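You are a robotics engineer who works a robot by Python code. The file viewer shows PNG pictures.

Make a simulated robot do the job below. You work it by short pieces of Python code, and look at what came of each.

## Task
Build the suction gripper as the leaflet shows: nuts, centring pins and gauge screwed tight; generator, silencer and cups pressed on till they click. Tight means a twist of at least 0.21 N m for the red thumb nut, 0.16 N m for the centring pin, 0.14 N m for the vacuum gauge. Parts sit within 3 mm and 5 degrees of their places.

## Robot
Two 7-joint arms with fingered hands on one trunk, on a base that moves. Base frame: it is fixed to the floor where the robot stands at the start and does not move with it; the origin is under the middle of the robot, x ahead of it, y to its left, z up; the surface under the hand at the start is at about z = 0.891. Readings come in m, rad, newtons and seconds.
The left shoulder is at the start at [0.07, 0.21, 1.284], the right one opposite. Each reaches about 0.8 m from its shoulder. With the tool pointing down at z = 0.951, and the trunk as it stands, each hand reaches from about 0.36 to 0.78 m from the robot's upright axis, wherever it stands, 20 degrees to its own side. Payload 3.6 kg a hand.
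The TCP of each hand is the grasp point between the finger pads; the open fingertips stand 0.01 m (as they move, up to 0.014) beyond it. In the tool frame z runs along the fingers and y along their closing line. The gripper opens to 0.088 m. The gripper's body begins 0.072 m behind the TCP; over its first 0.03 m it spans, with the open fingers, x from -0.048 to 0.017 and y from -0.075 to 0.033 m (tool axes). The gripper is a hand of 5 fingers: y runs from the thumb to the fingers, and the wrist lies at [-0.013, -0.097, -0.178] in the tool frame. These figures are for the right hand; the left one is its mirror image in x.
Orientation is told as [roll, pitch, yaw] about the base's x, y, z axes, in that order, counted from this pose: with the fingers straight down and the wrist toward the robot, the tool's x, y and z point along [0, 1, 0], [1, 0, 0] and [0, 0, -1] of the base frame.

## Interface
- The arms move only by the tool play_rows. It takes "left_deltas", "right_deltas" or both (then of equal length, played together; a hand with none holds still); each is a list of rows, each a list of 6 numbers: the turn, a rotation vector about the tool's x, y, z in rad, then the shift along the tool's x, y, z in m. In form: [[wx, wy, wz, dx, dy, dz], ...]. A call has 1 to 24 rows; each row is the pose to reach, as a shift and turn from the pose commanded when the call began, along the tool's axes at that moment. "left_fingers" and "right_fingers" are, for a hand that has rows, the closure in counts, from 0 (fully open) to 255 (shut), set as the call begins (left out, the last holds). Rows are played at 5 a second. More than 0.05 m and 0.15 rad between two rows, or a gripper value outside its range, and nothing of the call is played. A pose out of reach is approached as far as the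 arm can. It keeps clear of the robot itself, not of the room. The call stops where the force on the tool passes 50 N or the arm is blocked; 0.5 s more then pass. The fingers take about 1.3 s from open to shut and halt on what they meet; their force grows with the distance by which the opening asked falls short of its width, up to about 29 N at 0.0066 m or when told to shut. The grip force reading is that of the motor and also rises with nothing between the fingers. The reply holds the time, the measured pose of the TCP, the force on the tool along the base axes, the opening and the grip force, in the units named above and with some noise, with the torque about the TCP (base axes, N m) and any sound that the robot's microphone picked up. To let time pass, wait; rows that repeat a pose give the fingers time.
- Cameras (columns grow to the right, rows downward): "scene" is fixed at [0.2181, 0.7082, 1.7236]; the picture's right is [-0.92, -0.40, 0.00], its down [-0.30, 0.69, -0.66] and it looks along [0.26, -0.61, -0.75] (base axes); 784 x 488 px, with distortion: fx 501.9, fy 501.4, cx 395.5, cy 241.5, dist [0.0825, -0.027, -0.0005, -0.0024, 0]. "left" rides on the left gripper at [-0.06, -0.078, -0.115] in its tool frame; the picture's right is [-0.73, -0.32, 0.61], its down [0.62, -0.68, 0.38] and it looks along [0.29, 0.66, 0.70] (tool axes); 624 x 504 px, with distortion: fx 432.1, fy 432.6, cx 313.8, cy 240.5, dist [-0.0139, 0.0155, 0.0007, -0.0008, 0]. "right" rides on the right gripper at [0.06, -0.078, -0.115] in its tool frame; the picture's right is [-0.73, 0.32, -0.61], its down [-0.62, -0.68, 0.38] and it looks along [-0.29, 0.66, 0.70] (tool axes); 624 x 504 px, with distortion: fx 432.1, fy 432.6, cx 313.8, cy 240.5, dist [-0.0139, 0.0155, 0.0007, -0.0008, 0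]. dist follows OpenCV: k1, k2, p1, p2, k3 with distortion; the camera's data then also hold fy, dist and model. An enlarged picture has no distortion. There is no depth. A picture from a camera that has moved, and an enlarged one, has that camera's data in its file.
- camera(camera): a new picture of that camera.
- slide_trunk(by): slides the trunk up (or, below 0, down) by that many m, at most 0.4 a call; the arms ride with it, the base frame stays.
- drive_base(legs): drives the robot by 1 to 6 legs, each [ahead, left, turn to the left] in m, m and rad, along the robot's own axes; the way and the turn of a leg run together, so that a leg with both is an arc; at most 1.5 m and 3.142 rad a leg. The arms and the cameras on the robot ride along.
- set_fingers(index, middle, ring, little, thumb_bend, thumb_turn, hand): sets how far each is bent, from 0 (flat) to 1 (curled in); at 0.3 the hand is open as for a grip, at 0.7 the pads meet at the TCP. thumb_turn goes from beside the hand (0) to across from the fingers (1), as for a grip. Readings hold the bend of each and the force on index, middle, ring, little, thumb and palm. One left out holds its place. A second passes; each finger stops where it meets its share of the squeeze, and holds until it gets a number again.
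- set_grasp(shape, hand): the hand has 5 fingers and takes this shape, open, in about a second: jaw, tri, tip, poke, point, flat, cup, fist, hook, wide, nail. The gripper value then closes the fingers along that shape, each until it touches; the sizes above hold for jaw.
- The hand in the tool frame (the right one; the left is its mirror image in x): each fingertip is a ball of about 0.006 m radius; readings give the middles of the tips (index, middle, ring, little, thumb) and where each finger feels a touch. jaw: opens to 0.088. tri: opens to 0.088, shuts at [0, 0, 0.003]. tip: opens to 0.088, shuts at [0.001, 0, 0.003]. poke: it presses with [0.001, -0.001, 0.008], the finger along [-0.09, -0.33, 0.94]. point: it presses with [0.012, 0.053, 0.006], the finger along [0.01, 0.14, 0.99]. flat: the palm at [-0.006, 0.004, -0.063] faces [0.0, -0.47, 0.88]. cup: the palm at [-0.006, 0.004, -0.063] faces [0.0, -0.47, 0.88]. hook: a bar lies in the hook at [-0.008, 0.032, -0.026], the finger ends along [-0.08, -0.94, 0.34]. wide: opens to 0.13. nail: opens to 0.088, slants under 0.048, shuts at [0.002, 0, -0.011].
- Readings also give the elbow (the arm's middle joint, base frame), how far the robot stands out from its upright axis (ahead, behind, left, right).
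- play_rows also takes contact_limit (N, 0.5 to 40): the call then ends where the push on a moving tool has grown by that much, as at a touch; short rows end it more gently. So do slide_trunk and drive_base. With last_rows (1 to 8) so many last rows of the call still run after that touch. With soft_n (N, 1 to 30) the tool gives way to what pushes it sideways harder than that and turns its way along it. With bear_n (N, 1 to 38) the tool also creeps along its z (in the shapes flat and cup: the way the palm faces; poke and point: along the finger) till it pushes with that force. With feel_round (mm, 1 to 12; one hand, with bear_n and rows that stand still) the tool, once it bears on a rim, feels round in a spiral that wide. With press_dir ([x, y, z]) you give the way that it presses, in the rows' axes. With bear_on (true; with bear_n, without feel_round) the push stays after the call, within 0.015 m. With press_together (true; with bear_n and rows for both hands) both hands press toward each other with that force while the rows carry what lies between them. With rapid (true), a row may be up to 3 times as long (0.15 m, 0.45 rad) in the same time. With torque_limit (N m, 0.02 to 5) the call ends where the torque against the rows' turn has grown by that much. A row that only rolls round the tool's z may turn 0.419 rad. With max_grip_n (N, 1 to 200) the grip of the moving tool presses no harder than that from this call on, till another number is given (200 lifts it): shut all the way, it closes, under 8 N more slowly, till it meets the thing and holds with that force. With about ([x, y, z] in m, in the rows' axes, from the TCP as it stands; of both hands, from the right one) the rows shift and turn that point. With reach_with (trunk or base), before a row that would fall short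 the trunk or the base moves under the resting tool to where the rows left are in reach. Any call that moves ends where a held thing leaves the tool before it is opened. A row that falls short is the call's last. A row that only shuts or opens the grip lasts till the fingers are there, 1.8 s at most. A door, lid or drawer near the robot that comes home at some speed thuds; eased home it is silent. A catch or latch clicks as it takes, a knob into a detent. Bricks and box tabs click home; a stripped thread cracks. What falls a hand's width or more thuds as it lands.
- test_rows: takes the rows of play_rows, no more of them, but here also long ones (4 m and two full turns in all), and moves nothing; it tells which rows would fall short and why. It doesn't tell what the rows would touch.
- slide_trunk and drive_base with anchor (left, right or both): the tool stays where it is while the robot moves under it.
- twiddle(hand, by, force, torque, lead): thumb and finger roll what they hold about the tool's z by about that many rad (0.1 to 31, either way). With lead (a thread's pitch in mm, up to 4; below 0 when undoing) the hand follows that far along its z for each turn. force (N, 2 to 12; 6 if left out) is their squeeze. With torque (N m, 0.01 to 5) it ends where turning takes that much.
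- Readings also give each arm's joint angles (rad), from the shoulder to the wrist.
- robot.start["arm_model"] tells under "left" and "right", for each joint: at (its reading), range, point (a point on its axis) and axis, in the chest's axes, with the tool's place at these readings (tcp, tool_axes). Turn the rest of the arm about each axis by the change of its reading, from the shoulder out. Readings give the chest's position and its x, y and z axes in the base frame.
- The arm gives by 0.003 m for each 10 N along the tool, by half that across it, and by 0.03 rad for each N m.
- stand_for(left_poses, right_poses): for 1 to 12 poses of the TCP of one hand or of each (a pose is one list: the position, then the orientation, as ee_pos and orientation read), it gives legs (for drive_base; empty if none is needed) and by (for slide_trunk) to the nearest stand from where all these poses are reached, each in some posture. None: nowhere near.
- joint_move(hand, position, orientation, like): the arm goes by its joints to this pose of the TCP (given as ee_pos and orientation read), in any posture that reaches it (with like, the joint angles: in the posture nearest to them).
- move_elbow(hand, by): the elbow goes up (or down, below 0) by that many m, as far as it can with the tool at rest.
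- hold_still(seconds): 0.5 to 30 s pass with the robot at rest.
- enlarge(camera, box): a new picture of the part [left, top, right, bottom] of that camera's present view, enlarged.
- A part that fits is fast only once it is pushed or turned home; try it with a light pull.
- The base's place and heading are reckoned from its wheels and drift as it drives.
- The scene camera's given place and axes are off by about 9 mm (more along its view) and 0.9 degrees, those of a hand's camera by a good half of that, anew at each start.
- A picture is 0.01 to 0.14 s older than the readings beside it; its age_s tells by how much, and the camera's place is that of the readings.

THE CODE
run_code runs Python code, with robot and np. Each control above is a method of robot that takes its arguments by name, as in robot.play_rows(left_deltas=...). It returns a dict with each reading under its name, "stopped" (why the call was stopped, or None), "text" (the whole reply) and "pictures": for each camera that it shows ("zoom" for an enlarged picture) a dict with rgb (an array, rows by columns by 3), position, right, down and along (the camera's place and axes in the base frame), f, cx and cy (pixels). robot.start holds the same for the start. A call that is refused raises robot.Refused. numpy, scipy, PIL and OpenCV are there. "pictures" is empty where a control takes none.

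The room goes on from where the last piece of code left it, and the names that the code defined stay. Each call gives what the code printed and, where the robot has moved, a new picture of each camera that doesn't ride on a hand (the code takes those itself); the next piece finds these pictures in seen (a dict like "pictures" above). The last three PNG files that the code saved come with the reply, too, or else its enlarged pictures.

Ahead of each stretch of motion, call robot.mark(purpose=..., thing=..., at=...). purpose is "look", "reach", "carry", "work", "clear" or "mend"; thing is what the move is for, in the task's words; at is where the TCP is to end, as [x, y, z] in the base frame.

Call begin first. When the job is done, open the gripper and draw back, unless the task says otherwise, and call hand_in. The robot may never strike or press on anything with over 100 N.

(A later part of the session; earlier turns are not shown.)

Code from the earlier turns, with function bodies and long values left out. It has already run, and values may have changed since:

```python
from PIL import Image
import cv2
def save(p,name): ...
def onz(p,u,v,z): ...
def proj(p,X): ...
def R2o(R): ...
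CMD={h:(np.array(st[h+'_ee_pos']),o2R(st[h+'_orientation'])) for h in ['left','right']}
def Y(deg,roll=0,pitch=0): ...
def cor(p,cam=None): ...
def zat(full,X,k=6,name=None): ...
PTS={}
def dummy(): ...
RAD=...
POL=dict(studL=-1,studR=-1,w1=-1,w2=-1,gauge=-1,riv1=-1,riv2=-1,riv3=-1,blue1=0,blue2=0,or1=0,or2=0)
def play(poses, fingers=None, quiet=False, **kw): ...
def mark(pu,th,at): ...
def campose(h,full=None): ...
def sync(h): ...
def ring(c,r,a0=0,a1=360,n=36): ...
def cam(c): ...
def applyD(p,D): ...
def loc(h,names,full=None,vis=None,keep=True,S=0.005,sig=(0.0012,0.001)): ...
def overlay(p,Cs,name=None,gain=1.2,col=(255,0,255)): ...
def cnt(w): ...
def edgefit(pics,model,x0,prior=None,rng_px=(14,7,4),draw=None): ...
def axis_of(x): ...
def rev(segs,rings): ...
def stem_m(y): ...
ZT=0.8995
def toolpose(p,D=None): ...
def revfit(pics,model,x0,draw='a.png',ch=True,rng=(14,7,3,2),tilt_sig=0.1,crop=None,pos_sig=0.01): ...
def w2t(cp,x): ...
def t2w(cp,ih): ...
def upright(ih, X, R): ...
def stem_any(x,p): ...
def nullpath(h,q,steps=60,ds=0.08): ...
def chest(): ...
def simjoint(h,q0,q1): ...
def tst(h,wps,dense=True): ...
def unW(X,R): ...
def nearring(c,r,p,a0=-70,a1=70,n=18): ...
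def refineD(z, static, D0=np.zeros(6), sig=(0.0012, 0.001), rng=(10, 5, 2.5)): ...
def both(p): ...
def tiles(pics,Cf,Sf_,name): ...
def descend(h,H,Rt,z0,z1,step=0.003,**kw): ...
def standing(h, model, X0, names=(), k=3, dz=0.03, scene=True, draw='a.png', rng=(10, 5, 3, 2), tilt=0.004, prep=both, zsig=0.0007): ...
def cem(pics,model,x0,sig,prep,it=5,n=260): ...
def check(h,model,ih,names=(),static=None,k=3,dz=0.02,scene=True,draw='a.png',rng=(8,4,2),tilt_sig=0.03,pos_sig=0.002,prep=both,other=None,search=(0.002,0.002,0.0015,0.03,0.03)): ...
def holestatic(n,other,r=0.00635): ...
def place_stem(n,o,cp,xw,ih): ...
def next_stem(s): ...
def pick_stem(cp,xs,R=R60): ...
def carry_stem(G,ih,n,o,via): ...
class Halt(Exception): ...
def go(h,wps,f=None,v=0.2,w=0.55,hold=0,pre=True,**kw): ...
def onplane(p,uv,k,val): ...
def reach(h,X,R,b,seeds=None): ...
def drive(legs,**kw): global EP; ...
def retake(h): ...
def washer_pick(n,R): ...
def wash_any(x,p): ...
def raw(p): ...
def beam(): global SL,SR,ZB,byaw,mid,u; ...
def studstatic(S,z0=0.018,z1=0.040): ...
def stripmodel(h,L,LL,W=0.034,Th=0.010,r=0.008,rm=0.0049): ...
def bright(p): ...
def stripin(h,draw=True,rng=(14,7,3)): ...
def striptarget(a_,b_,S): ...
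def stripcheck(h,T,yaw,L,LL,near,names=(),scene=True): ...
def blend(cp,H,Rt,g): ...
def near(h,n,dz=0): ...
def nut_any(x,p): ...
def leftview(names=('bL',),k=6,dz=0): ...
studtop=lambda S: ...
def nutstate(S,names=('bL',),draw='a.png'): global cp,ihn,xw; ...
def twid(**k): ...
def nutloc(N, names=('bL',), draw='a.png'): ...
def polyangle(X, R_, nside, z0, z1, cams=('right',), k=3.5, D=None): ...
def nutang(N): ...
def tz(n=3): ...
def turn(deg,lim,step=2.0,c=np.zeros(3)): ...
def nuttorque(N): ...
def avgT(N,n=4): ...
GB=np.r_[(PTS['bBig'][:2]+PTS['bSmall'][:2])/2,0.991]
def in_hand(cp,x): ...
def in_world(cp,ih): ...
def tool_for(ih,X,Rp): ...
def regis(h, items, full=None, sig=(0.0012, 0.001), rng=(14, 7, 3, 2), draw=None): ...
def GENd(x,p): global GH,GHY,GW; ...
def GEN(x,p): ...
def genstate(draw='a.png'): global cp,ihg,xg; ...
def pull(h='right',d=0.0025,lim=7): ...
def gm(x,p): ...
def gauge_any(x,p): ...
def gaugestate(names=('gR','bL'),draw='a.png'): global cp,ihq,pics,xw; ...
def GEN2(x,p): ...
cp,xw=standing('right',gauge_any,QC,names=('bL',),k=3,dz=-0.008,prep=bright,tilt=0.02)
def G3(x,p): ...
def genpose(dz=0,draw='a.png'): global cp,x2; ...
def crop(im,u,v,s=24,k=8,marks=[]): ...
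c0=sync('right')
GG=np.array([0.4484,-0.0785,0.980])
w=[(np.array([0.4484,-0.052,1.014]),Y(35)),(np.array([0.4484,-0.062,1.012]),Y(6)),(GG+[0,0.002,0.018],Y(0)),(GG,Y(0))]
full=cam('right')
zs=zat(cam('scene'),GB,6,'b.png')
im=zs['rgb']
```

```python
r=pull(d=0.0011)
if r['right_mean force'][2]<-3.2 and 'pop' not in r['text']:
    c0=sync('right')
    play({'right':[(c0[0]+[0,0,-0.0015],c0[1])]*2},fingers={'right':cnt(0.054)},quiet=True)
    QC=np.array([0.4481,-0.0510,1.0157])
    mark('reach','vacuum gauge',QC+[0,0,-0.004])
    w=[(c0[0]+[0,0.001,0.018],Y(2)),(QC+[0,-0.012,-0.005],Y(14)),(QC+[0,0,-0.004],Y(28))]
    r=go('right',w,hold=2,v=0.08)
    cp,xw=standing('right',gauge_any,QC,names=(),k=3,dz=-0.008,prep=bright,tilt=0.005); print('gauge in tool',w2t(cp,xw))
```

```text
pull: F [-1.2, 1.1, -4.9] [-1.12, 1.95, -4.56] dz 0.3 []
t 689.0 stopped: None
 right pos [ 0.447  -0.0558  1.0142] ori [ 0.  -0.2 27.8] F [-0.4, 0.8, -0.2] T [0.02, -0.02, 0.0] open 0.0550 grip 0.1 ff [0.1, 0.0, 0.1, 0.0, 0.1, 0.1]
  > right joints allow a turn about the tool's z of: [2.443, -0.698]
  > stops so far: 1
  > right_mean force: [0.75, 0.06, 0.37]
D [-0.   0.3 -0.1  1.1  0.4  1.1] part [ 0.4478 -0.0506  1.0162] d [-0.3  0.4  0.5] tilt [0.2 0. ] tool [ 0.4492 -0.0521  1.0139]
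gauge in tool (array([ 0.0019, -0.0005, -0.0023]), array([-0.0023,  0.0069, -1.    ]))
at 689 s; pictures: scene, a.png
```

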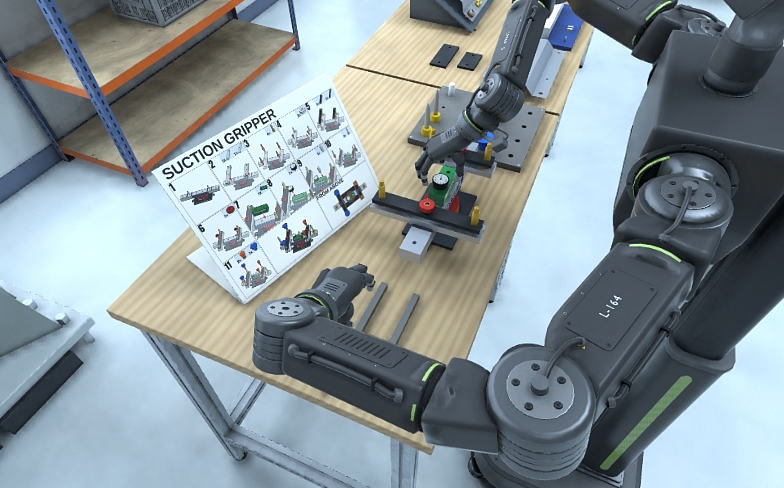

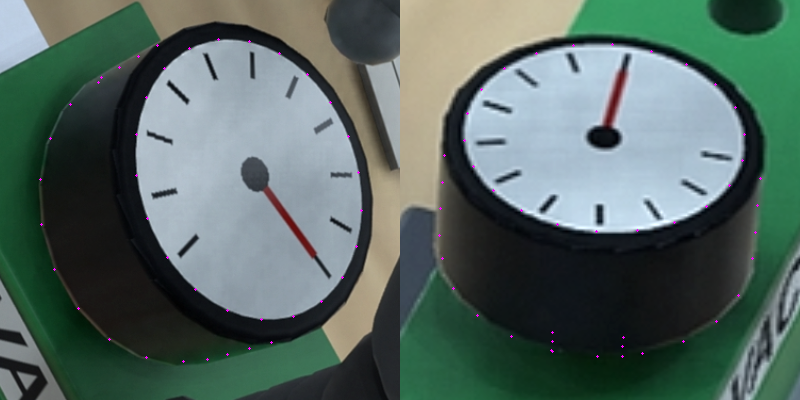

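```python
def needle(Q):
    z=cor(zat(cam('right'),Q,4)); im=z['rgb'].astype(int); m=(im[...,0]>im[...,1]*1.8+10)&(im[...,0]>im[...,2]*1.8+10); v,u=np.nonzero(m)
    P=np.array([onz(z,a,b,Q[2])[:2] for a,b in zip(u[::7],v[::7])]); P=P[np.linalg.norm(P-Q[:2],axis=1)<0.015]
    c=P.mean(0); d=np.linalg.svd(P-c)[2][0]; d*=np.sign(d@(c-Q[:2])); return round(float(np.degrees(np.arctan2(d[1],d[0]))),1)
QC=xw[:3].copy(); print('needle',needle(QC))
CMD['right']=cp; G=np.r_[cp[0][:2]+0.7*(QC[:2]-cp[0][:2]),QC[2]-0.0045]
r=play({'right':[(G,cp[1])]*2},fingers={'right':cnt(0.044)},quiet=True)
r=play({'right':[CMD['right']]*4},fingers={'right':255},max_grip_n=18)
mark('work','vacuum gauge',G)
c0=CMD['right']; r=play({'right':[(c0[0]-[0,0,z_],c0[1]) for z_ in (0.0015,0.003)]},quiet=True)
r=turn(10,0.2,step=2,c=np.array([0,0.004,0])); print('T',nuttorque(QC),'needle',needle(QC))
```

```text
needle -80.6
t 691.9 stopped: None
 right pos [ 0.4472 -0.0552  1.0117] ori [-0.1 -0.3 27.7] F [-0.3, 0.4, -0.5] T [-0.03, 0.01, 0.0] open 0.0275 grip 18.1 ff [8.8, 8.0, 0.0, 0.0, 16.0, 0.0]
  > right joints allow a turn about the tool's z of: [2.443, -0.698]
  > stops so far: 1
  > right_mean force: [0.21, 0.34, 0.08]
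  > right_touch: [[0.0063, 0.0171, 0.0035], [-0.0064, 0.017, 0.0027], -, -, [-0.0009, -0.0172, 0.002]]
t 694.0 stopped: None
 right pos [ 0.4466 -0.0534  1.0101] ori [ 0.1 -0.5 18.1] F [0.8, 2.6, 5.6] T [0.02, 0.01, 0.14] open 0.0271 grip 17.9 ff [10.3, 8.8, 0.1, 0.0, 16.9, 0.0]
  > right joints allow a turn about the tool's z of: [2.269, -0.873]
  > stops so far: 1
  > right_touch: [[0.0059, 0.0165, 0.0033], [-0.0059, 0.0183, 0.0033], -, -, [-0.0033, -0.0172, 0.0016]]
T 0.1341528519286164 needle -82.1
at 694 s; pictures: scene, 1351_zoom.png, 1358_zoom.png
```

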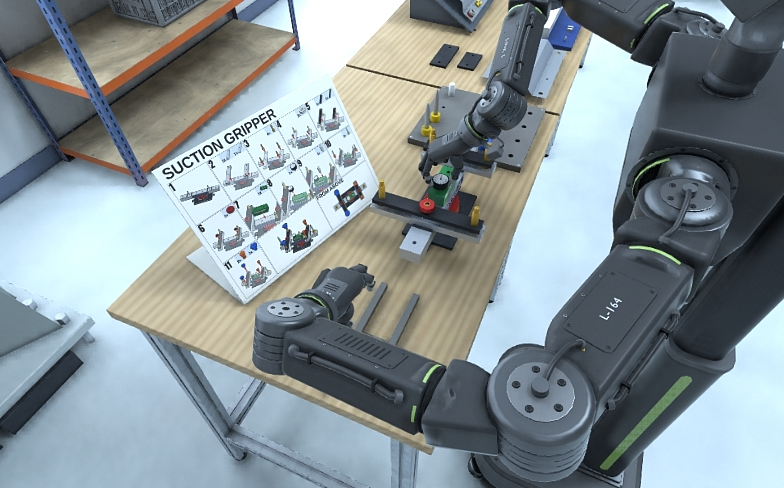

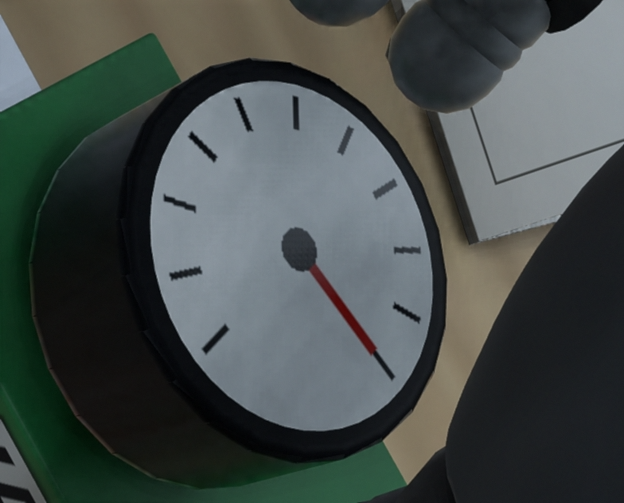

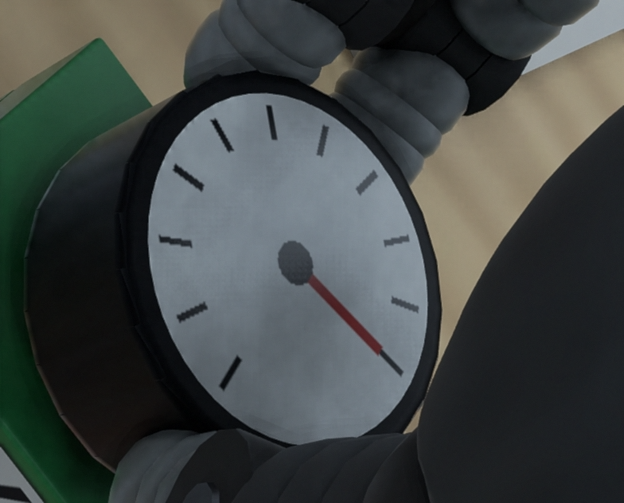

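```python
for i in range(3):
    r=turn(4,0.2,step=1.4,c=np.array([0,0.004,0])); T=avgT(QC,2); print('needle',needle(QC))
    if T>0.18 or r['stopped'] or 'heard' in r['text']: break
dummy()
```

```text
t 695.1 stopped: None
 right pos [ 0.4463 -0.0544  1.011 ] ori [ 0.  -0.4 14.3] F [1.1, 0.5, 6.3] T [-0.03, -0.01, 0.21] open 0.0260 grip 17.9 ff [11.1, 8.1, 0.0, 0.0, 16.7, 0.0]
  > right joints allow a turn about the tool's z of: [2.094, -0.873]
  > stops so far: 1
  > right_touch: [[0.0067, 0.0174, 0.0032], [-0.0067, 0.0166, 0.0027], -, -, [-0.0028, -0.0174, 0.0021]]
torque [0.23, 0.2] mean 0.215 F [1.0, 0.27, 5.5]
needle -88.9
at 696 s; pictures: scene, d.png
```

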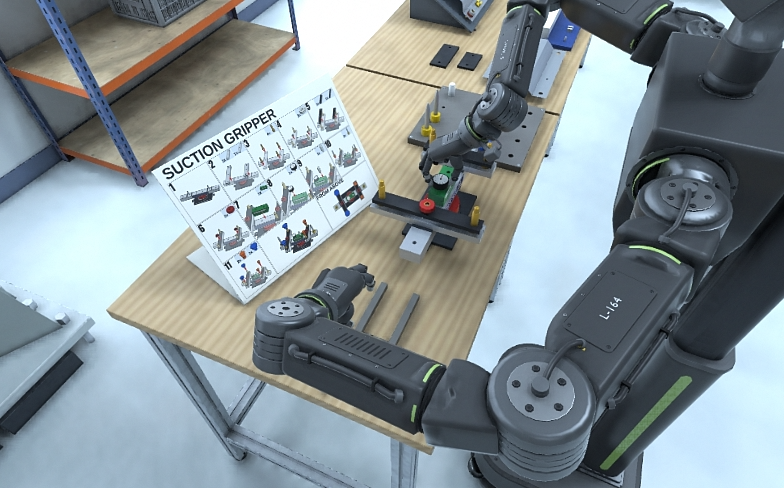

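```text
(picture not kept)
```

```python
c0=CMD['right']
mark('clear','vacuum gauge',c0[0]+[0,0,0.05])
r=play({'right':[c0]*2},fingers={'right':cnt(0.05)})
SI=PTS['sil'].copy()
mark('reach','silencer',SI+[0,0,0.02])
w=[(c0[0]+[0,0,0.035],c0[1]),(np.array([0.4484,-0.12,1.062]),Y(15)),(np.array([0.455,-0.26,1.065]),Y(15)),(np.array([0.515,-0.45,1.025]),Y(15)),(SI+[-0.012,0.004,0.05],Y(15)),(SI+[0,0,0.018],Y(15))]
r=go('right',w,hold=2)
full=cam('right'); save(full,'a.png'); zr=zat(full,SI+[0,0,-0.017],3.5,'b.png'); sf=cam('scene'); zs=zat(sf,GB,6,'c.png')
```

```text
t 698.6 stopped: None
 right pos [ 0.4466 -0.0546  1.0107] ori [-0.2 -0.3 14.8] F [-0.1, 0.1, 0.0] T [0.02, -0.01, 0.01] open 0.0501 grip 0.0 ff [0.0, 0.1, 0.0, 0.0, 0.0, 0.0]
  > right joints allow a turn about the tool's z of: [2.094, -0.873]
  > stops so far: 1
  > right_mean force: [-0.21, 0.18, 0.61]
t 703.3 stopped: None
 right pos [ 0.5795 -0.5318  0.9502] ori [ 0.4  0.1 15. ] F [-0.8, 0.7, -0.1] T [0.0, 0.0, 0.0] open 0.0501 grip 0.0 ff [0.0, 0.0, 0.1, 0.1, 0.1, 0.0]
  > right joints allow a turn about the tool's z of: [0.175, -0.524]
  > stops so far: 1
  > right_mean force: [0.16, -0.38, -0.08]
at 703 s; pictures: scene, a.png, b.png, c.png
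```

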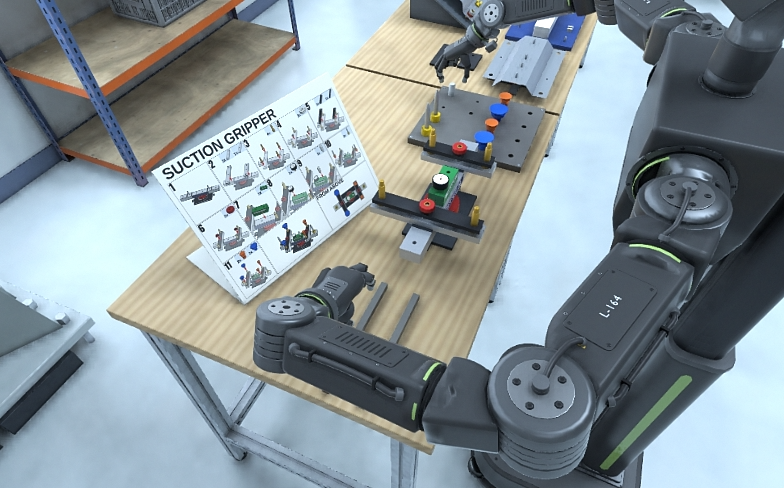

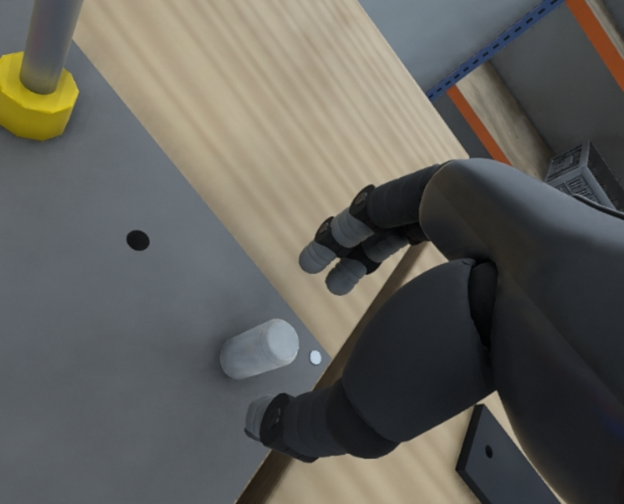

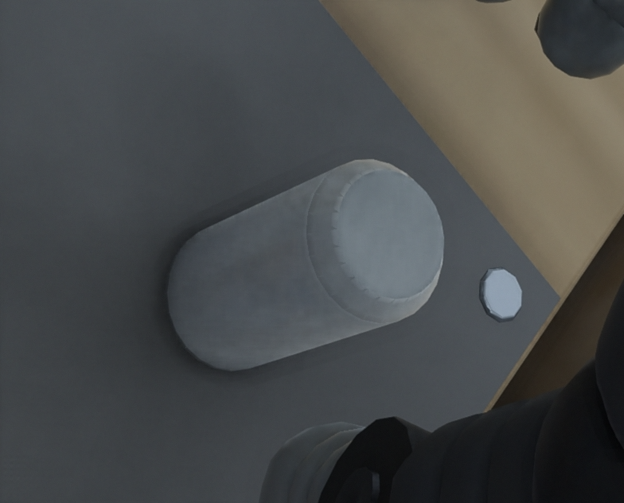

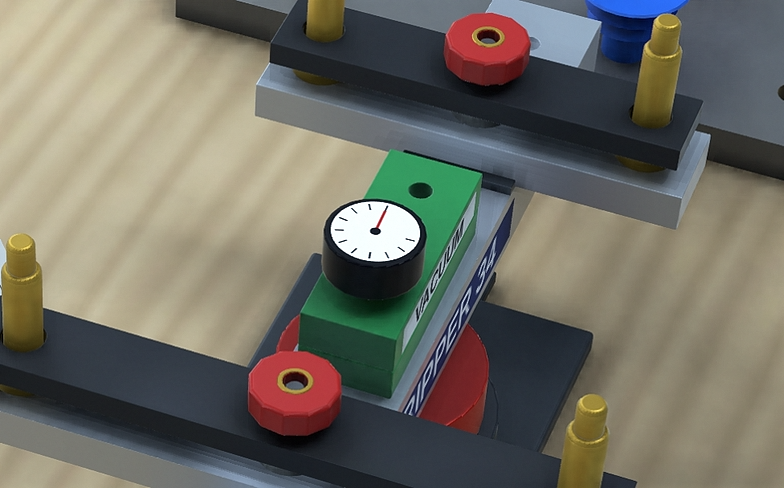

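```python
ps=cor(zs)
def ringfit(p,X,r,prep=raw):
    x=edgefit([prep(dict(p))],lambda x:[ring(np.r_[x[:2],X[2]],x[2])],np.r_[X[:2],r],rng_px=(6,3,2)); return x
ps['sc']=1
x=ringfit(ps,np.array([0.4486,-0.1053,0.991]),0.0045); print('gR',x); PTS['gR']=np.r_[x[:2],0.991]
for n in ('riv1','riv2','riv3'): print(n,PTS[n],RAD[n])
PTS['tG']=np.array([0.5819,-0.4615,ZT]); RAD['tG']=0.0045
rv=min(('riv1','riv2','riv3'),key=lambda n:np.linalg.norm(PTS[n]-SI))
cp,D=loc('right',['tG',rv],full,keep=False)
zg=applyD(cor(zr),D); zgs=cor(zat(sf,SI+[0,0,-0.017],6)); zgs['sc']=1.3
def sm(x,p):
    r,r2=x[3:5]; h=x[2]-ZT; return rev([(-h+0.002,-0.005,r,r,14)],[(0,r2,0,360),(-h,r-0.0003,-70,70)])(np.r_[x[:3],0,0],p)
xx=edgefit([zg,zgs],sm,np.r_[SI,0.0085,0.0068],prior=lambda x:(x[:3]-SI)/0.001,rng_px=(14,7,3)); print(xx)
tiles([zg,zgs],lambda p:sm(xx,p),lambda p:[],'a.png')
```

```text
gR [ 0.4487 -0.1051  0.0043]
riv1 [ 0.6147 -0.3029  0.8995] 0.0033
riv2 [ 0.614  -0.5566  0.8994] 0.0033
riv3 [ 0.326  -0.3024  0.8994] 0.0033
r tG d [-1.8 -1.3] r 4.72 res 0.02  | r riv2 d [-2.4 -0.2] r 3.40 res 0.05  | 
loc right 2 D [ 0.6  0.3 -0.3  0.8 -1.8 -0.6] res 1.8 tool [ 0.5819 -0.5267  0.9494] [ 0.28  0.27 14.95]
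[ 0.5818 -0.5273  0.9349  0.009   0.0073]
at 703 s; pictures: a.png
```

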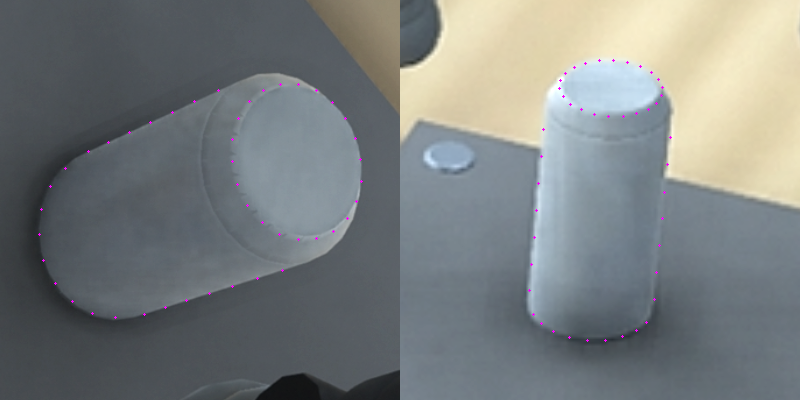

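```python
SI=xx[:3].copy(); HS=0.0355
SIL=rev([(-HS+0.002,-0.005,0.009,0.009,14)],[(0,0.0073,0,360),(-HS,0.0087,-70,70)])
CMD['right']=cp; G=np.r_[cp[0][:2]+0.6*(SI[:2]-cp[0][:2]),SI[2]-0.012]
mark('reach','silencer',G)
r=go('right',[(G,cp[1])],f=cnt(0.032),v=0.05,hold=1)
cp,xw=standing('right',SIL,SI,names=('tG',),k=3,dz=-0.015,prep=bright,scene=False,draw=None); ihs=w2t(cp,xw); print('in tool',ihs)
CMD['right']=cp; c0=cp
r=play({'right':[c0]*4},fingers={'right':255},max_grip_n=12)
mark('carry','silencer',PTS['gR']+[0,0,0.024])
r=play({'right':[(c0[0]+[0,0,z_],c0[1]) for z_ in (0.002,0.006,0.012,0.02,0.03,0.036)]})
cp,xw,ihs,pics=check('right',SIL,ihs,names=['tG'],k=3,dz=-0.015,prep=bright,search=None,rng=(14,6,3,2),draw='a.png')
zs=zat(cam('scene'),xw[:3]+[0,0,-0.03],12,'b.png')
```

```text
t 704.8 stopped: None
 right pos [ 0.5799 -0.5315  0.9229] ori [ 0.4  0.1 15. ] F [0.6, 0.1, -0.4] T [0.0, -0.05, 0.01] open 0.0292 grip 0.1 ff [0.0, 0.1, 0.0, 0.1, 0.0, 0.0]
  > right joints allow a turn about the tool's z of: [0.175, -0.349]
  > stops so far: 1
r tG d [-2.1 -0.4] r 4.77 res 0.02  | 
loc right 1 D [ 0.3  0.3  0.1  1.1 -1.2  0.3] res 1.2 tool [ 0.5816 -0.5264  0.9241] [ 0.3   0.28 15.02]
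D [ 0.3  0.3  0.1  1.  -1.2  0.4] part [ 0.5815 -0.5276  0.9354] d [-0.2 -0.3  0.5] tilt [ 0.1 -0.1] tool [ 0.5816 -0.5263  0.924 ]
in tool (array([-0.0011, -0.0004, -0.0114]), array([ 0.0032, -0.0031, -1.    ]))
t 707.2 stopped: None
 right pos [ 0.5798 -0.5314  0.923 ] ori [ 0.4  0.2 15. ] F [-0.5, 0.7, 0.6] T [0.02, 0.04, 0.02] open 0.0086 grip 10.7 ff [5.5, 5.1, 0.0, 0.0, 10.3, 0.0]
  > right joints allow a turn about the tool's z of: [0.175, -0.349]
  > stops so far: 1
  > right_mean force: [0.06, 0.23, 0.32]
  > right_touch: [[0.0055, 0.0076, 0.0042], [-0.0063, 0.0101, 0.0029], -, -, [0.0004, -0.0071, 0.0023]]
t 708.8 stopped: None
 right pos [ 0.5793 -0.5311  0.9598] ori [ 0.4  0.2 15. ] F [1.2, -0.2, 0.2] T [0.02, 0.0, -0.02] open 0.0095 grip 11.8 ff [5.4, 6.4, 0.0, 0.0, 11.6, 0.1]
  > right joints allow a turn about the tool's z of: [0.175, -0.524]
  > stops so far: 1
  > right_touch: [[0.0055, 0.0072, 0.0029], [-0.0059, 0.0096, 0.0035], -, -, [0.0, -0.0072, 0.0029]]
r tG d [-0.1  0.3] r 4.77 res 0.02  | 
loc right 1 D [-0.   0.1 -0.   0.2  0.2  0.1] res 0.2 tool [ 0.5819 -0.5261  0.9593] [ 0.24  0.22 15.05]
D [-0.   0.1 -0.   0.4  0.1  0.1] part [ 0.5847 -0.5281  0.9713] tilt [ 2.7 -1.7] in hand [-0.0025  0.0021 -0.0119] [-0.0364  0.0336 -0.9988]
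at 709 s; pictures: scene, a.png, b.png
```

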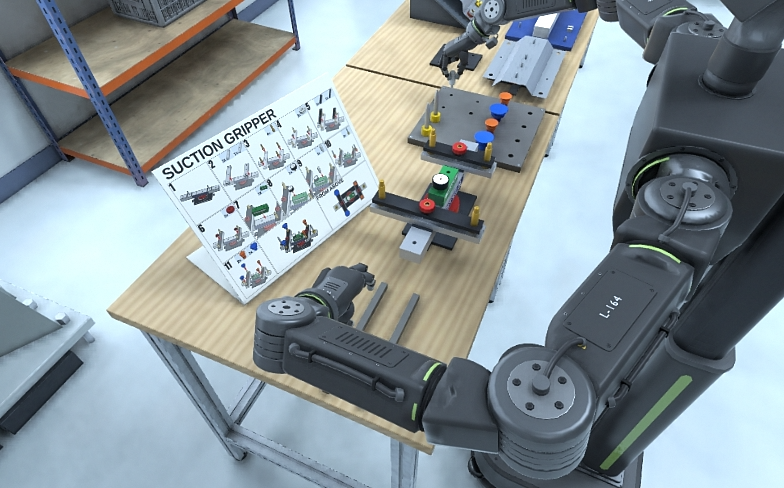

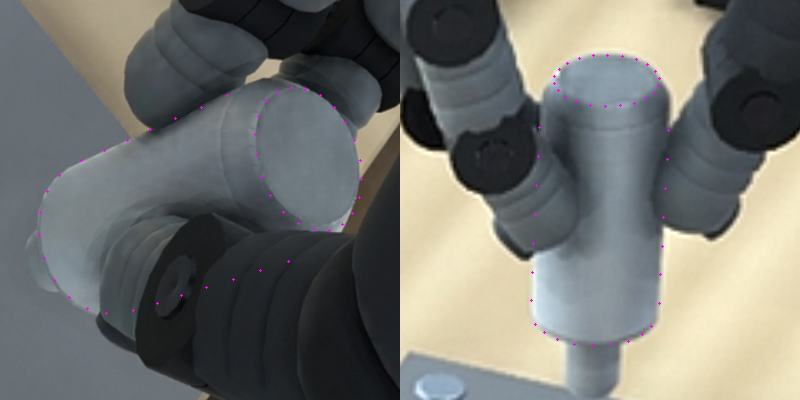

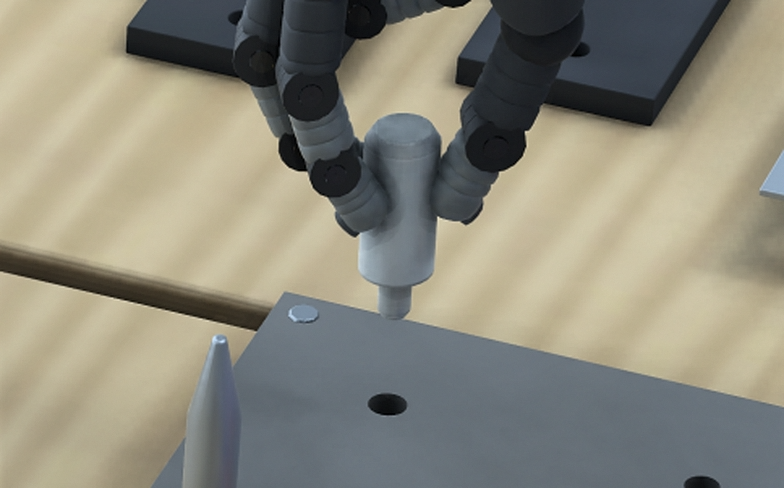

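```python
a=axis_of(xw); pz=cor(zs)
for L in (0.046,0.048,0.05): print(L,proj(pz,xw[:3]-L*a))
LS=0.048
SILS=rev([(-HS+0.002,-0.024,0.009,0.009,8),(-0.010,-0.005,0.009,0.009,4),(-0.045,-0.041,0.004,0.004,6)],[(0,0.0073,0,360),(-HS,0.0087,-70,70)])
SILR=rev([(-HS+0.002,-0.024,0.009,0.009,8)],[(0,0.0073,0,360),(-HS,0.0087,-70,70)])
def sil_any(x,p): return (SILR if p['cam']=='right' else SILS)(x,p)
CMD['right']=cp
Hs,Rs=upright(ihs,PTS['gR']+[0,0,LS],Y(15)); print(Hs,np.degrees(R2o(Rs)))
w=[(np.array([0.562,-0.51,1.005]),Y(15)),(np.array([0.51,-0.43,1.06]),Y(15)),(np.array([0.458,-0.29,1.082]),Rs),(np.array([0.449,-0.18,1.08]),Rs),(Hs+[0,-0.012,0.036],Rs),(Hs+[0,0,0.008],Rs)]
r=go('right',w,hold=2)
def silstate(names=('bL',),draw='a.png'):
    global cp,xw,ihs,pics
    cp,xw,ihs,pics=check('right',sil_any,ihs,names=list(names),k=3,dz=-0.02,search=None,tilt_sig=0.04,pos_sig=0.0015,rng=(14,6,3,2),other=leftview(dz=-0.02),draw=draw,prep=bright); print('peg tip from hole',((xw[:3]-LS*axis_of(xw)-PTS['gR'])*1e3).round(1))
full=cam('right'); save(full,'b.png'); zs=zat(cam('scene'),PTS['gR']+[0,0,0.02],9,'c.png')
silstate(names=('gR',))
```

```text
0.046 [[392.7195 308.433 ]]
0.048 [[392.3188 316.0995]]
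0.05 [[391.9188 323.7507]]
[ 0.4465 -0.1035  1.0269] [-2.0852 -1.9279 15.0351]
t 713.1 stopped: None
 right pos [ 0.4444 -0.1098  1.0361] ori [-1.9 -1.9 14.7] F [0.2, -0.3, -0.5] T [0.03, 0.01, -0.01] open 0.0102 grip 11.6 ff [5.6, 8.6, 0.1, 0.1, 11.3, 0.1]
  > right joints allow a turn about the tool's z of: [2.094, -0.873]
  > stops so far: 1
  > right_mean force: [0.22, 0.21, -0.2]
  > right_touch: [[0.0044, 0.0082, 0.003], [-0.0065, 0.0098, 0.0031], -, -, [-0.0006, -0.006, 0.0039]]
r gR d [0.5 1.6] r 4.55 res 0.06  | 
loc right 1 D [-0.4  0.2 -0.1  0.7  1.4 -0.2] res 1.4 tool [ 0.4462 -0.1055  1.0363] [-2.22 -1.75 14.99]
l bL d [0.8 0.3] r 4.34 res 0.06  | 
loc left 1 D [ 0.3  0.3 -0.   0.4 -0.5 -0.1] res 0.5 tool [0.4504 0.3309 1.0693] [ -0.18 -19.99 -89.86]
D [-0.3  0.2 -0.1  0.6  1.2 -0.2] part [ 0.4486 -0.1071  1.0486] tilt [ 0.3 -0. ] in hand [-0.0028  0.0022 -0.0121] [-0.0406  0.0361 -0.9985]
peg tip from hole [-0.4 -2.   9.6]
at 713 s; pictures: scene, b.png, c.png, a.png
```

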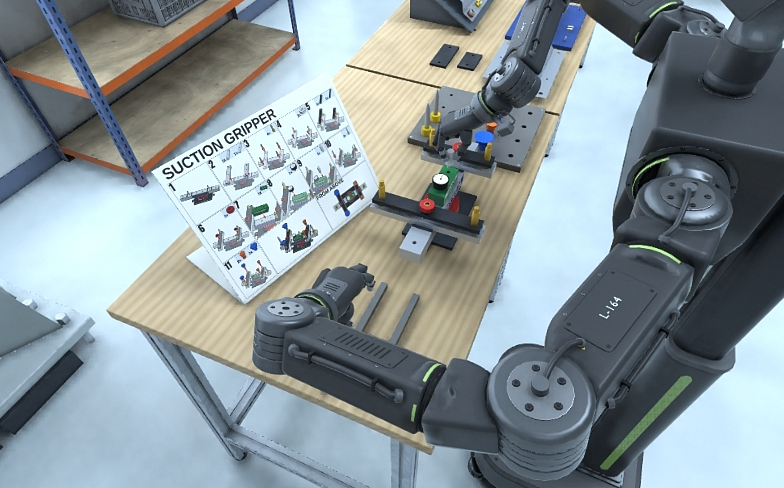

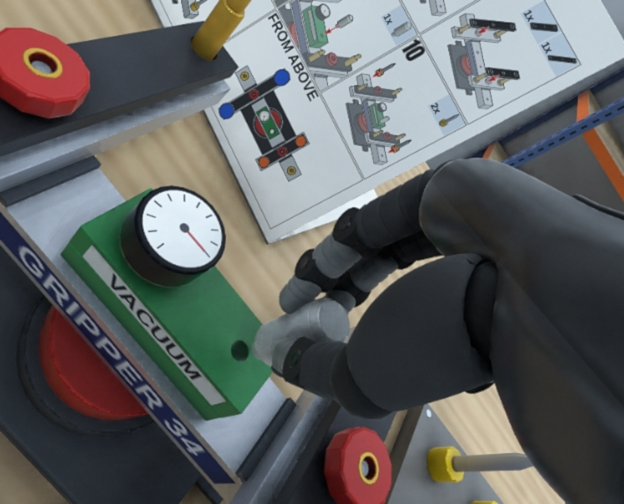

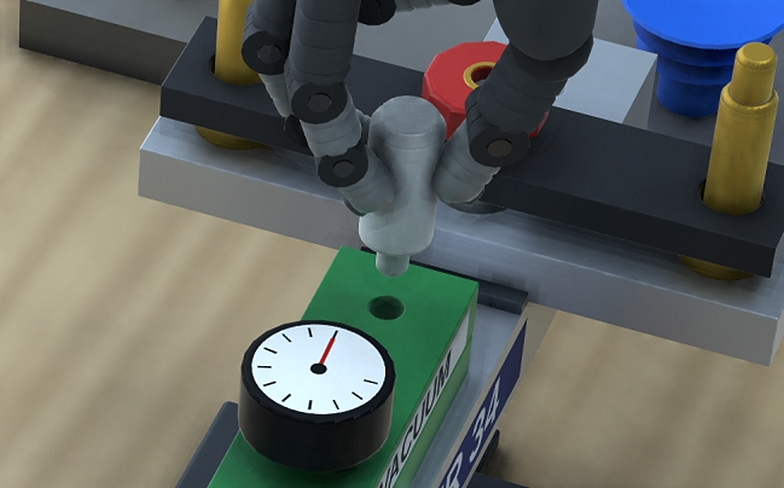

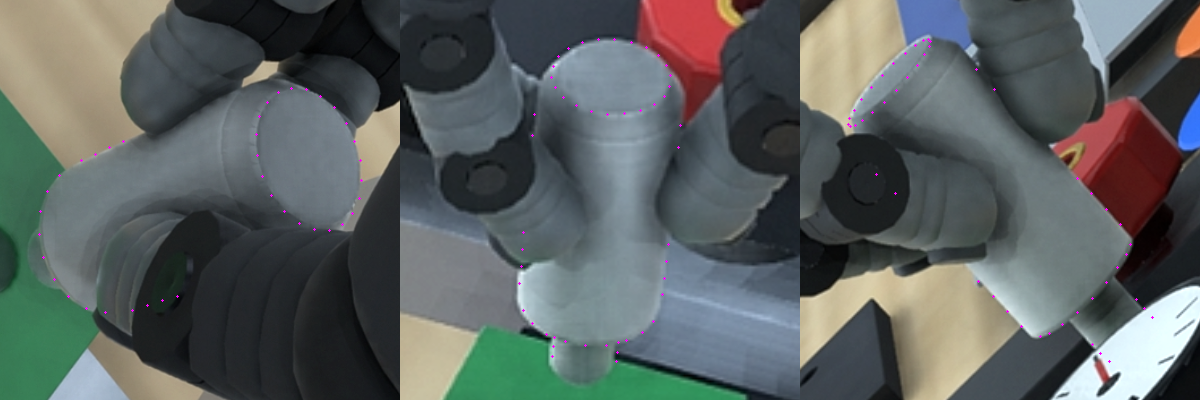

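```python
CMD['right']=cp; H,Rt=blend(cp,*upright(ihs,PTS['gR']+[0,0,LS],cp[1]),0.65)
r=play({'right':[(H+[0,0,z_],Rt) for z_ in (0.008,0.0055,0.0035,0.003,0.003)]})
PTS['gF']=np.array([0.4479,-0.0509,1.0159]); RAD['gF']=0.0155; POL['gF']=-1
silstate(names=('gF',))
```

```text
t 714.2 stopped: None
 right pos [ 0.4461 -0.1084  1.0282] ori [-2.1 -2.2 14.7] F [0.0, -0.4, 0.0] T [0.0, -0.01, 0.0] open 0.0102 grip 12.3 ff [5.7, 8.7, 0.0, 0.1, 11.2, 0.0]
  > right joints allow a turn about the tool's z of: [2.094, -0.873]
  > stops so far: 1
  > right_touch: [[0.0054, 0.0078, 0.0036], [-0.0066, 0.0097, 0.0027], -, -, [0.0004, -0.0067, 0.0025]]
r gF d [-0.9  0. ] r 15.56 res 0.02  | 
loc right 1 D [ 0.1  0.1  0.   0.5 -0.4  0.1] res 0.5 tool [ 0.4471 -0.1045  1.0293] [-2.12 -2.08 14.87]
l bL d [0.8 0.7] r 4.36 res 0.06  | 
loc left 1 D [ 0.4  0.2 -0.   0.4 -0.6 -0.1] res 0.6 tool [0.4504 0.3309 1.0693] [ -0.18 -19.99 -89.86]
D [ 0.3  0.1  0.1  0.3 -1.   0.3] part [ 0.4501 -0.1058  1.0412] tilt [ 0.4 -0. ] in hand [-0.003   0.0025 -0.0117] [-0.0391  0.0428 -0.9983]
peg tip from hole [ 1.1 -0.8  2.2]
at 714 s; pictures: scene, a.png
```

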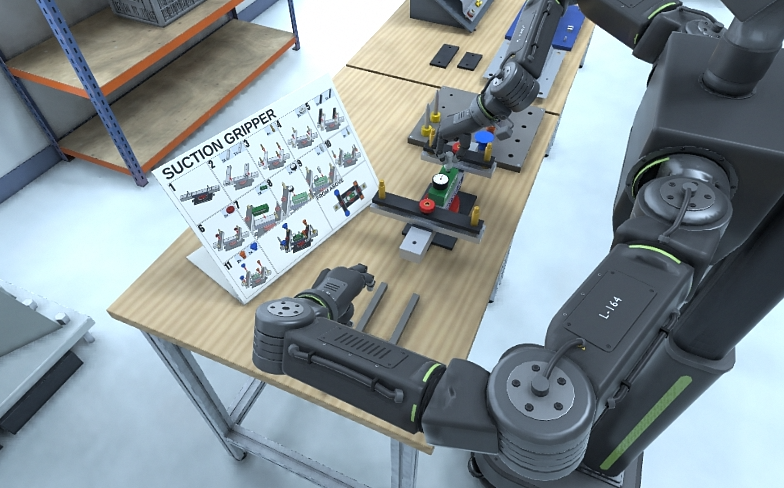

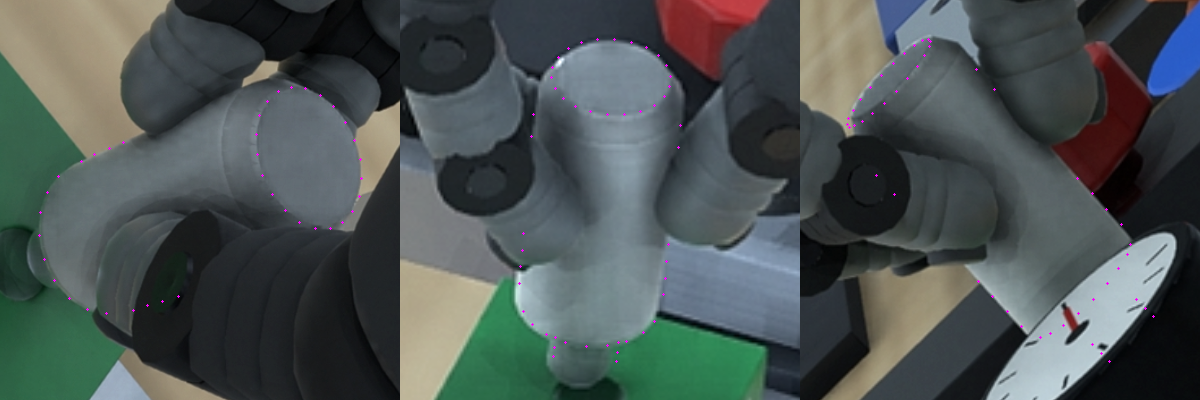

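```python
CMD['right']=cp; H,Rt=blend(cp,*upright(ihs,PTS['gR']+[-0.0002,0,LS],cp[1]),0.65)
r=descend('right',H,Rt,0.0022,-0.013,step=0.002,contact_limit=3)
silstate(names=('gF',))
```

```text
t 715.7 stopped: stopped in row 5 (right hand): the force on the tool changed by as much as was asked; the commanded pose now lies on the row's line, as far along as the tool got
 right pos [ 0.4445 -0.1069  1.0264] ori [-2.1 -2.2 14.7] F [0.2, 0.2, -0.5] T [0.0, -0.01, 0.02] open 0.0104 grip 11.5 ff [5.9, 8.8, 0.0, 0.0, 11.5, 0.0]
  > right joints allow a turn about the tool's z of: [2.094, -0.873]
  > stops so far: 1
  > stopped in row 5 (right hand): the force on the tool changed by as much as was asked; the commanded pose now lies on the row's line, as far along as the tool got
  > right_touch: [[0.0047, 0.0077, 0.0035], [-0.006, 0.0102, 0.0034], -, -, [0.0, -0.0062, 0.002]]
r gF d [0.  1.8] r 15.64 res 0.02  | 
loc right 1 D [-0.3  0.2 -0.1  0.9  1.3  0.3] res 1.3 tool [ 0.4462 -0.1039  1.0271] [-2.13 -2.16 14.88]
l bL d [0.7 0.6] r 4.35 res 0.05  | 
loc left 1 D [ 0.3  0.2 -0.   0.3 -0.6 -0.1] res 0.6 tool [0.4505 0.3308 1.0692] [ -0.19 -19.98 -89.86]
D [-0.1  0.2 -0.   0.7  0.8  0.5] part [ 0.449  -0.1052  1.0393] tilt [-0.2  0.4] in hand [-0.0029  0.0024 -0.012 ] [-0.0292  0.0359 -0.9989]
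peg tip from hole [ 0.5 -0.5  0.3]
at 716 s; pictures: scene, a.png
```

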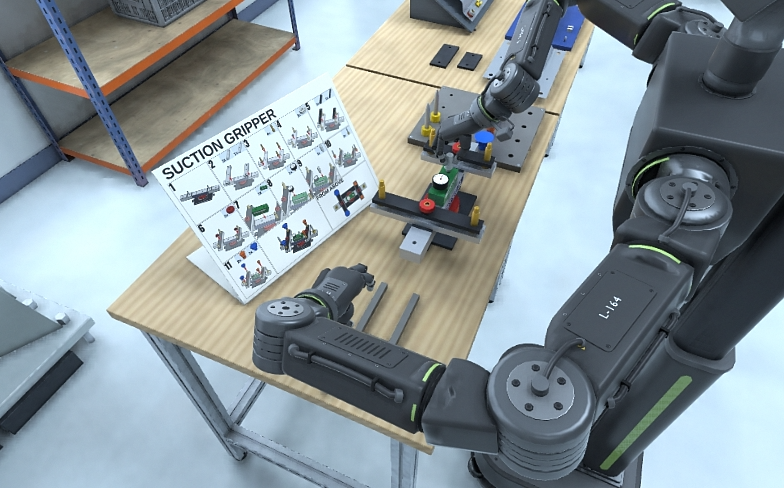

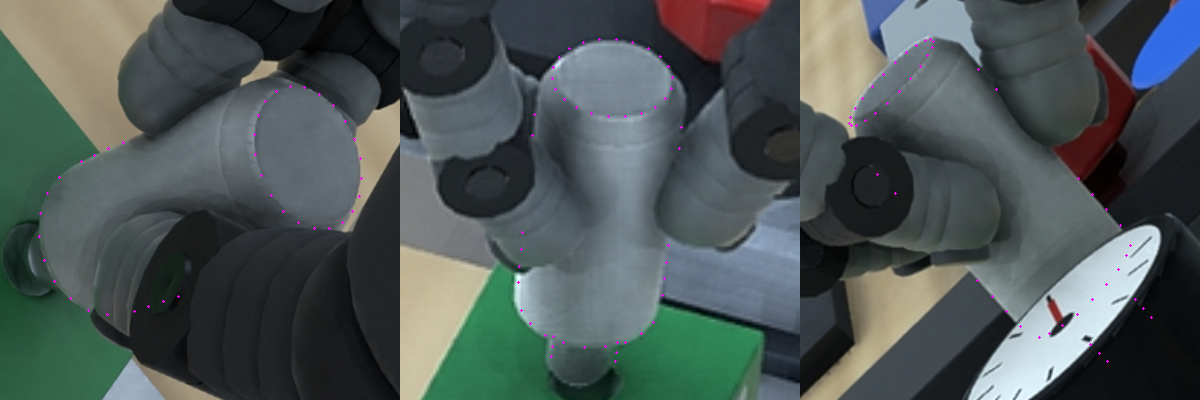

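```python
c0=CMD['right']
r=play({'right':[(c0[0]+np.array([-0.0008,0.0005,0])*min(i,2)/2,c0[1]) for i in range(1,7)]},bear_n=3)
silstate(names=('gF',))
```

```text
t 717.0 stopped: None
 right pos [ 0.4438 -0.1065  1.0246] ori [-2.1 -2.5 14.6] F [1.9, -0.9, 3.6] T [-0.03, -0.07, 0.02] open 0.0105 grip 12.2 ff [6.2, 9.9, 0.0, 0.0, 11.2, 0.0]
  > right joints allow a turn about the tool's z of: [2.094, -0.873]
  > stops so far: 1
  > right_mean force: [0.84, 0.3, 2.98]
  > right_touch: [[0.0051, 0.008, 0.003], [-0.0061, 0.0103, 0.0038], -, -, [0.0002, -0.0055, 0.0025]]
r gF d [-0.9  1.8] r 15.59 res 0.02  | 
loc right 1 D [-0.2  0.4 -0.   1.5  1.   0.4] res 1.5 tool [ 0.4444 -0.1028  1.0268] [-2.17 -2.28 14.88]
l bL d [0.8 0.5] r 4.32 res 0.06  | 
loc left 1 D [ 0.3  0.2 -0.   0.4 -0.5 -0.1] res 0.5 tool [0.4503 0.3311 1.0693] [ -0.17 -19.99 -89.86]
D [-0.   0.3 -0.   1.3  0.3  0.7] part [ 0.4471 -0.1036  1.039 ] tilt [-1.9  2.2] in hand [-0.0025  0.0023 -0.0121] [ 0.0087  0.0171 -0.9998]
peg tip from hole [ 0.1 -0.4  0.1]
at 717 s; pictures: scene, a.png
```

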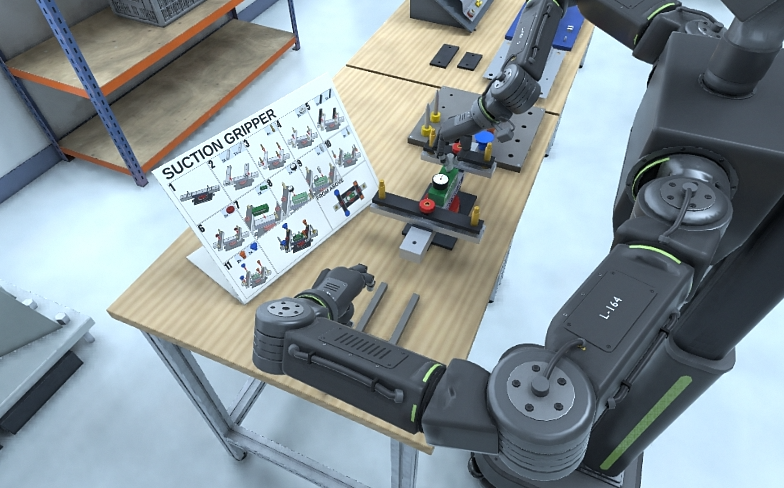

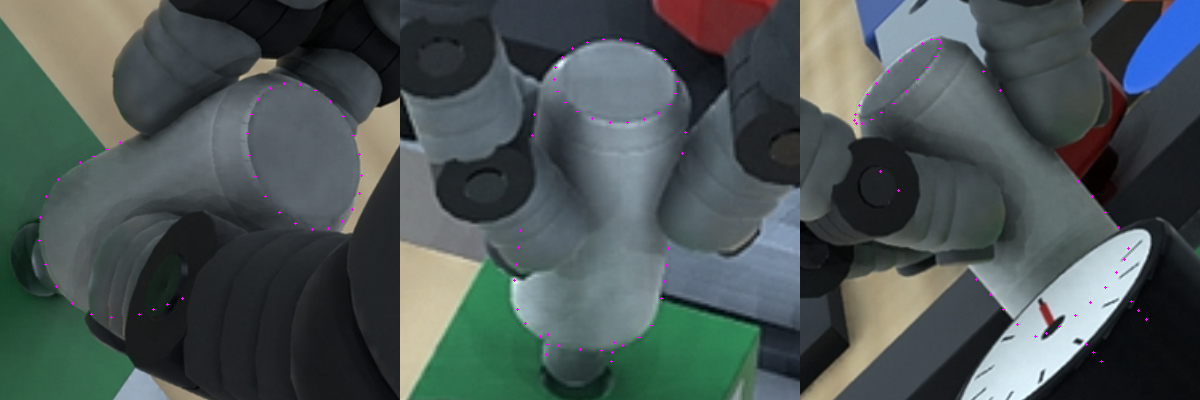

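```python
full=cam('right'); cp,D=loc('right',['gF'],full,keep=False)
zr=applyD(cor(zat(full,PTS['gR']+[0,0,0.002],12)),D); zs=cor(zat(cam('scene'),PTS['gR']+[0,0,0.004],28))
tip=xw[:3]-LS*axis_of(xw)
for p,n in ((zr,'a.png'),(zs,'b.png')):
    q=dict(p); q['rgb']=overlay(q,[ring(PTS['gR'],0.0044,n=18)],gain=1.8); Image.fromarray(overlay(q,[ring(tip+0.002*axis_of(xw),0.004,n=18)],gain=1,col=(0,255,255))).save(n)
```

```text
r gF d [-0.9  1.8] r 15.59 res 0.02  | 
loc right 1 D [-0.2  0.4 -0.   1.5  1.   0.4] res 1.5 tool [ 0.4444 -0.1028  1.0268] [-2.17 -2.28 14.88]
at 717 s; pictures: a.png, b.png
```

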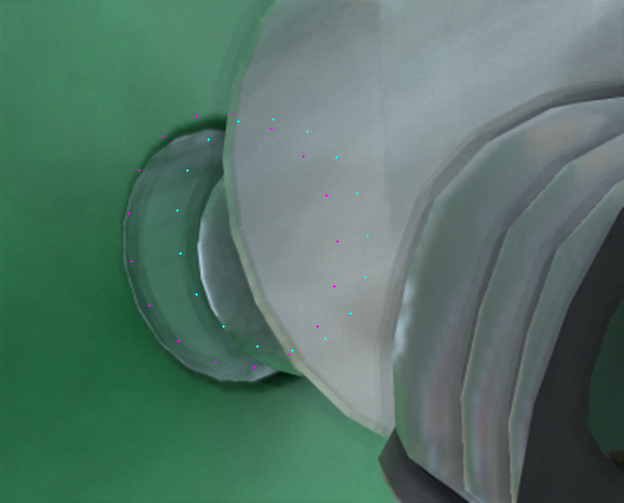

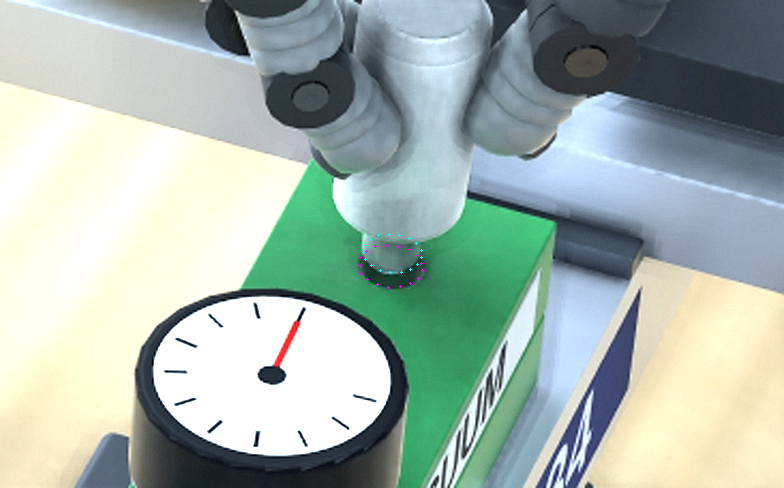

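```python
c0=sync('right')
r=play({'right':[(c0[0]+[0,0,z_],c0[1]) for z_ in (0.0015,0.003,0.003)]})
silstate(names=('gF',))
def tipview():
    full=cam('right'); c_,D=loc('right',['gF'],full,keep=False)
    zr=applyD(cor(zat(full,PTS['gR']+[0,0,0.002],12)),D); zs=cor(zat(cam('scene'),PTS['gR']+[0,0,0.004],28)); tip=xw[:3]-LS*axis_of(xw); o=[]
    for p in (zr,zs):
        q=dict(p); q['rgb']=overlay(q,[ring(PTS['gR'],0.0044,n=18)],gain=1.6); im=overlay(q,[ring(tip+0.002*axis_of(xw),0.004,n=18)],gain=1,col=(0,255,255))
        if p['cam']=='scene': u,v=proj(p,PTS['gR'])[0].astype(int); im=cv2.resize(im[v-70:v+56,u-63:u+63],(504,504),interpolation=cv2.INTER_CUBIC)
        o.append(im)
    Image.fromarray(np.hstack(o)).save('b.png')
tipview()
```

```text
t 717.8 stopped: None
 right pos [ 0.4429 -0.1065  1.0276] ori [-1.9 -2.2 14.7] F [1.0, 0.4, -0.6] T [0.01, 0.01, -0.01] open 0.0104 grip 12.0 ff [5.9, 8.7, 0.1, 0.0, 11.2, 0.0]
  > right joints allow a turn about the tool's z of: [2.094, -0.873]
  > stops so far: 1
  > right_touch: [[0.0048, 0.0078, 0.0032], [-0.0063, 0.0092, 0.0026], -, -, [0.0, -0.006, 0.0028]]
r gF d [-1.6  1.8] r 15.40 res 0.02  | 
loc right 1 D [-0.2  0.5 -0.   1.9  0.6  0.5] res 1.9 tool [ 0.4449 -0.1029  1.028 ] [-2.05 -2.18 14.82]
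l bL d [0.8 0.6] r 4.34 res 0.06  | 
loc left 1 D [ 0.3  0.2 -0.   0.4 -0.6 -0.1] res 0.6 tool [0.4503 0.3309 1.0694] [ -0.17 -19.99 -89.87]
D [-0.   0.5 -0.   2.   0.1  0.5] part [ 0.4468 -0.1041  1.0414] tilt [-1.   0.8] in hand [-0.0024  0.0016 -0.0129] [-0.0183  0.0244 -0.9995]
peg tip from hole [-1.1  0.3  2.4]
r gF d [-1.6  1.8] r 15.40 res 0.02  | 
loc right 1 D [-0.2  0.5 -0.   1.9  0.6  0.5] res 1.9 tool [ 0.4449 -0.1029  1.028 ] [-2.05 -2.18 14.82]
Traceback (most recent call last):
  File "code201", line 12, in <module>
    tipview()
    ~~~~~~~^^
  File "code201", line 11, in tipview
    Image.fromarray(np.hstack(o)).save('b.png')
                    ~~~~~~~~~^^^
ValueError: all the input array dimensions except for the concatenation axis must match exactly, but along dimension 0, the array at index 0 has size 503 and the array at index 1 has size 504
at 718 s; pictures: scene, a.png
```

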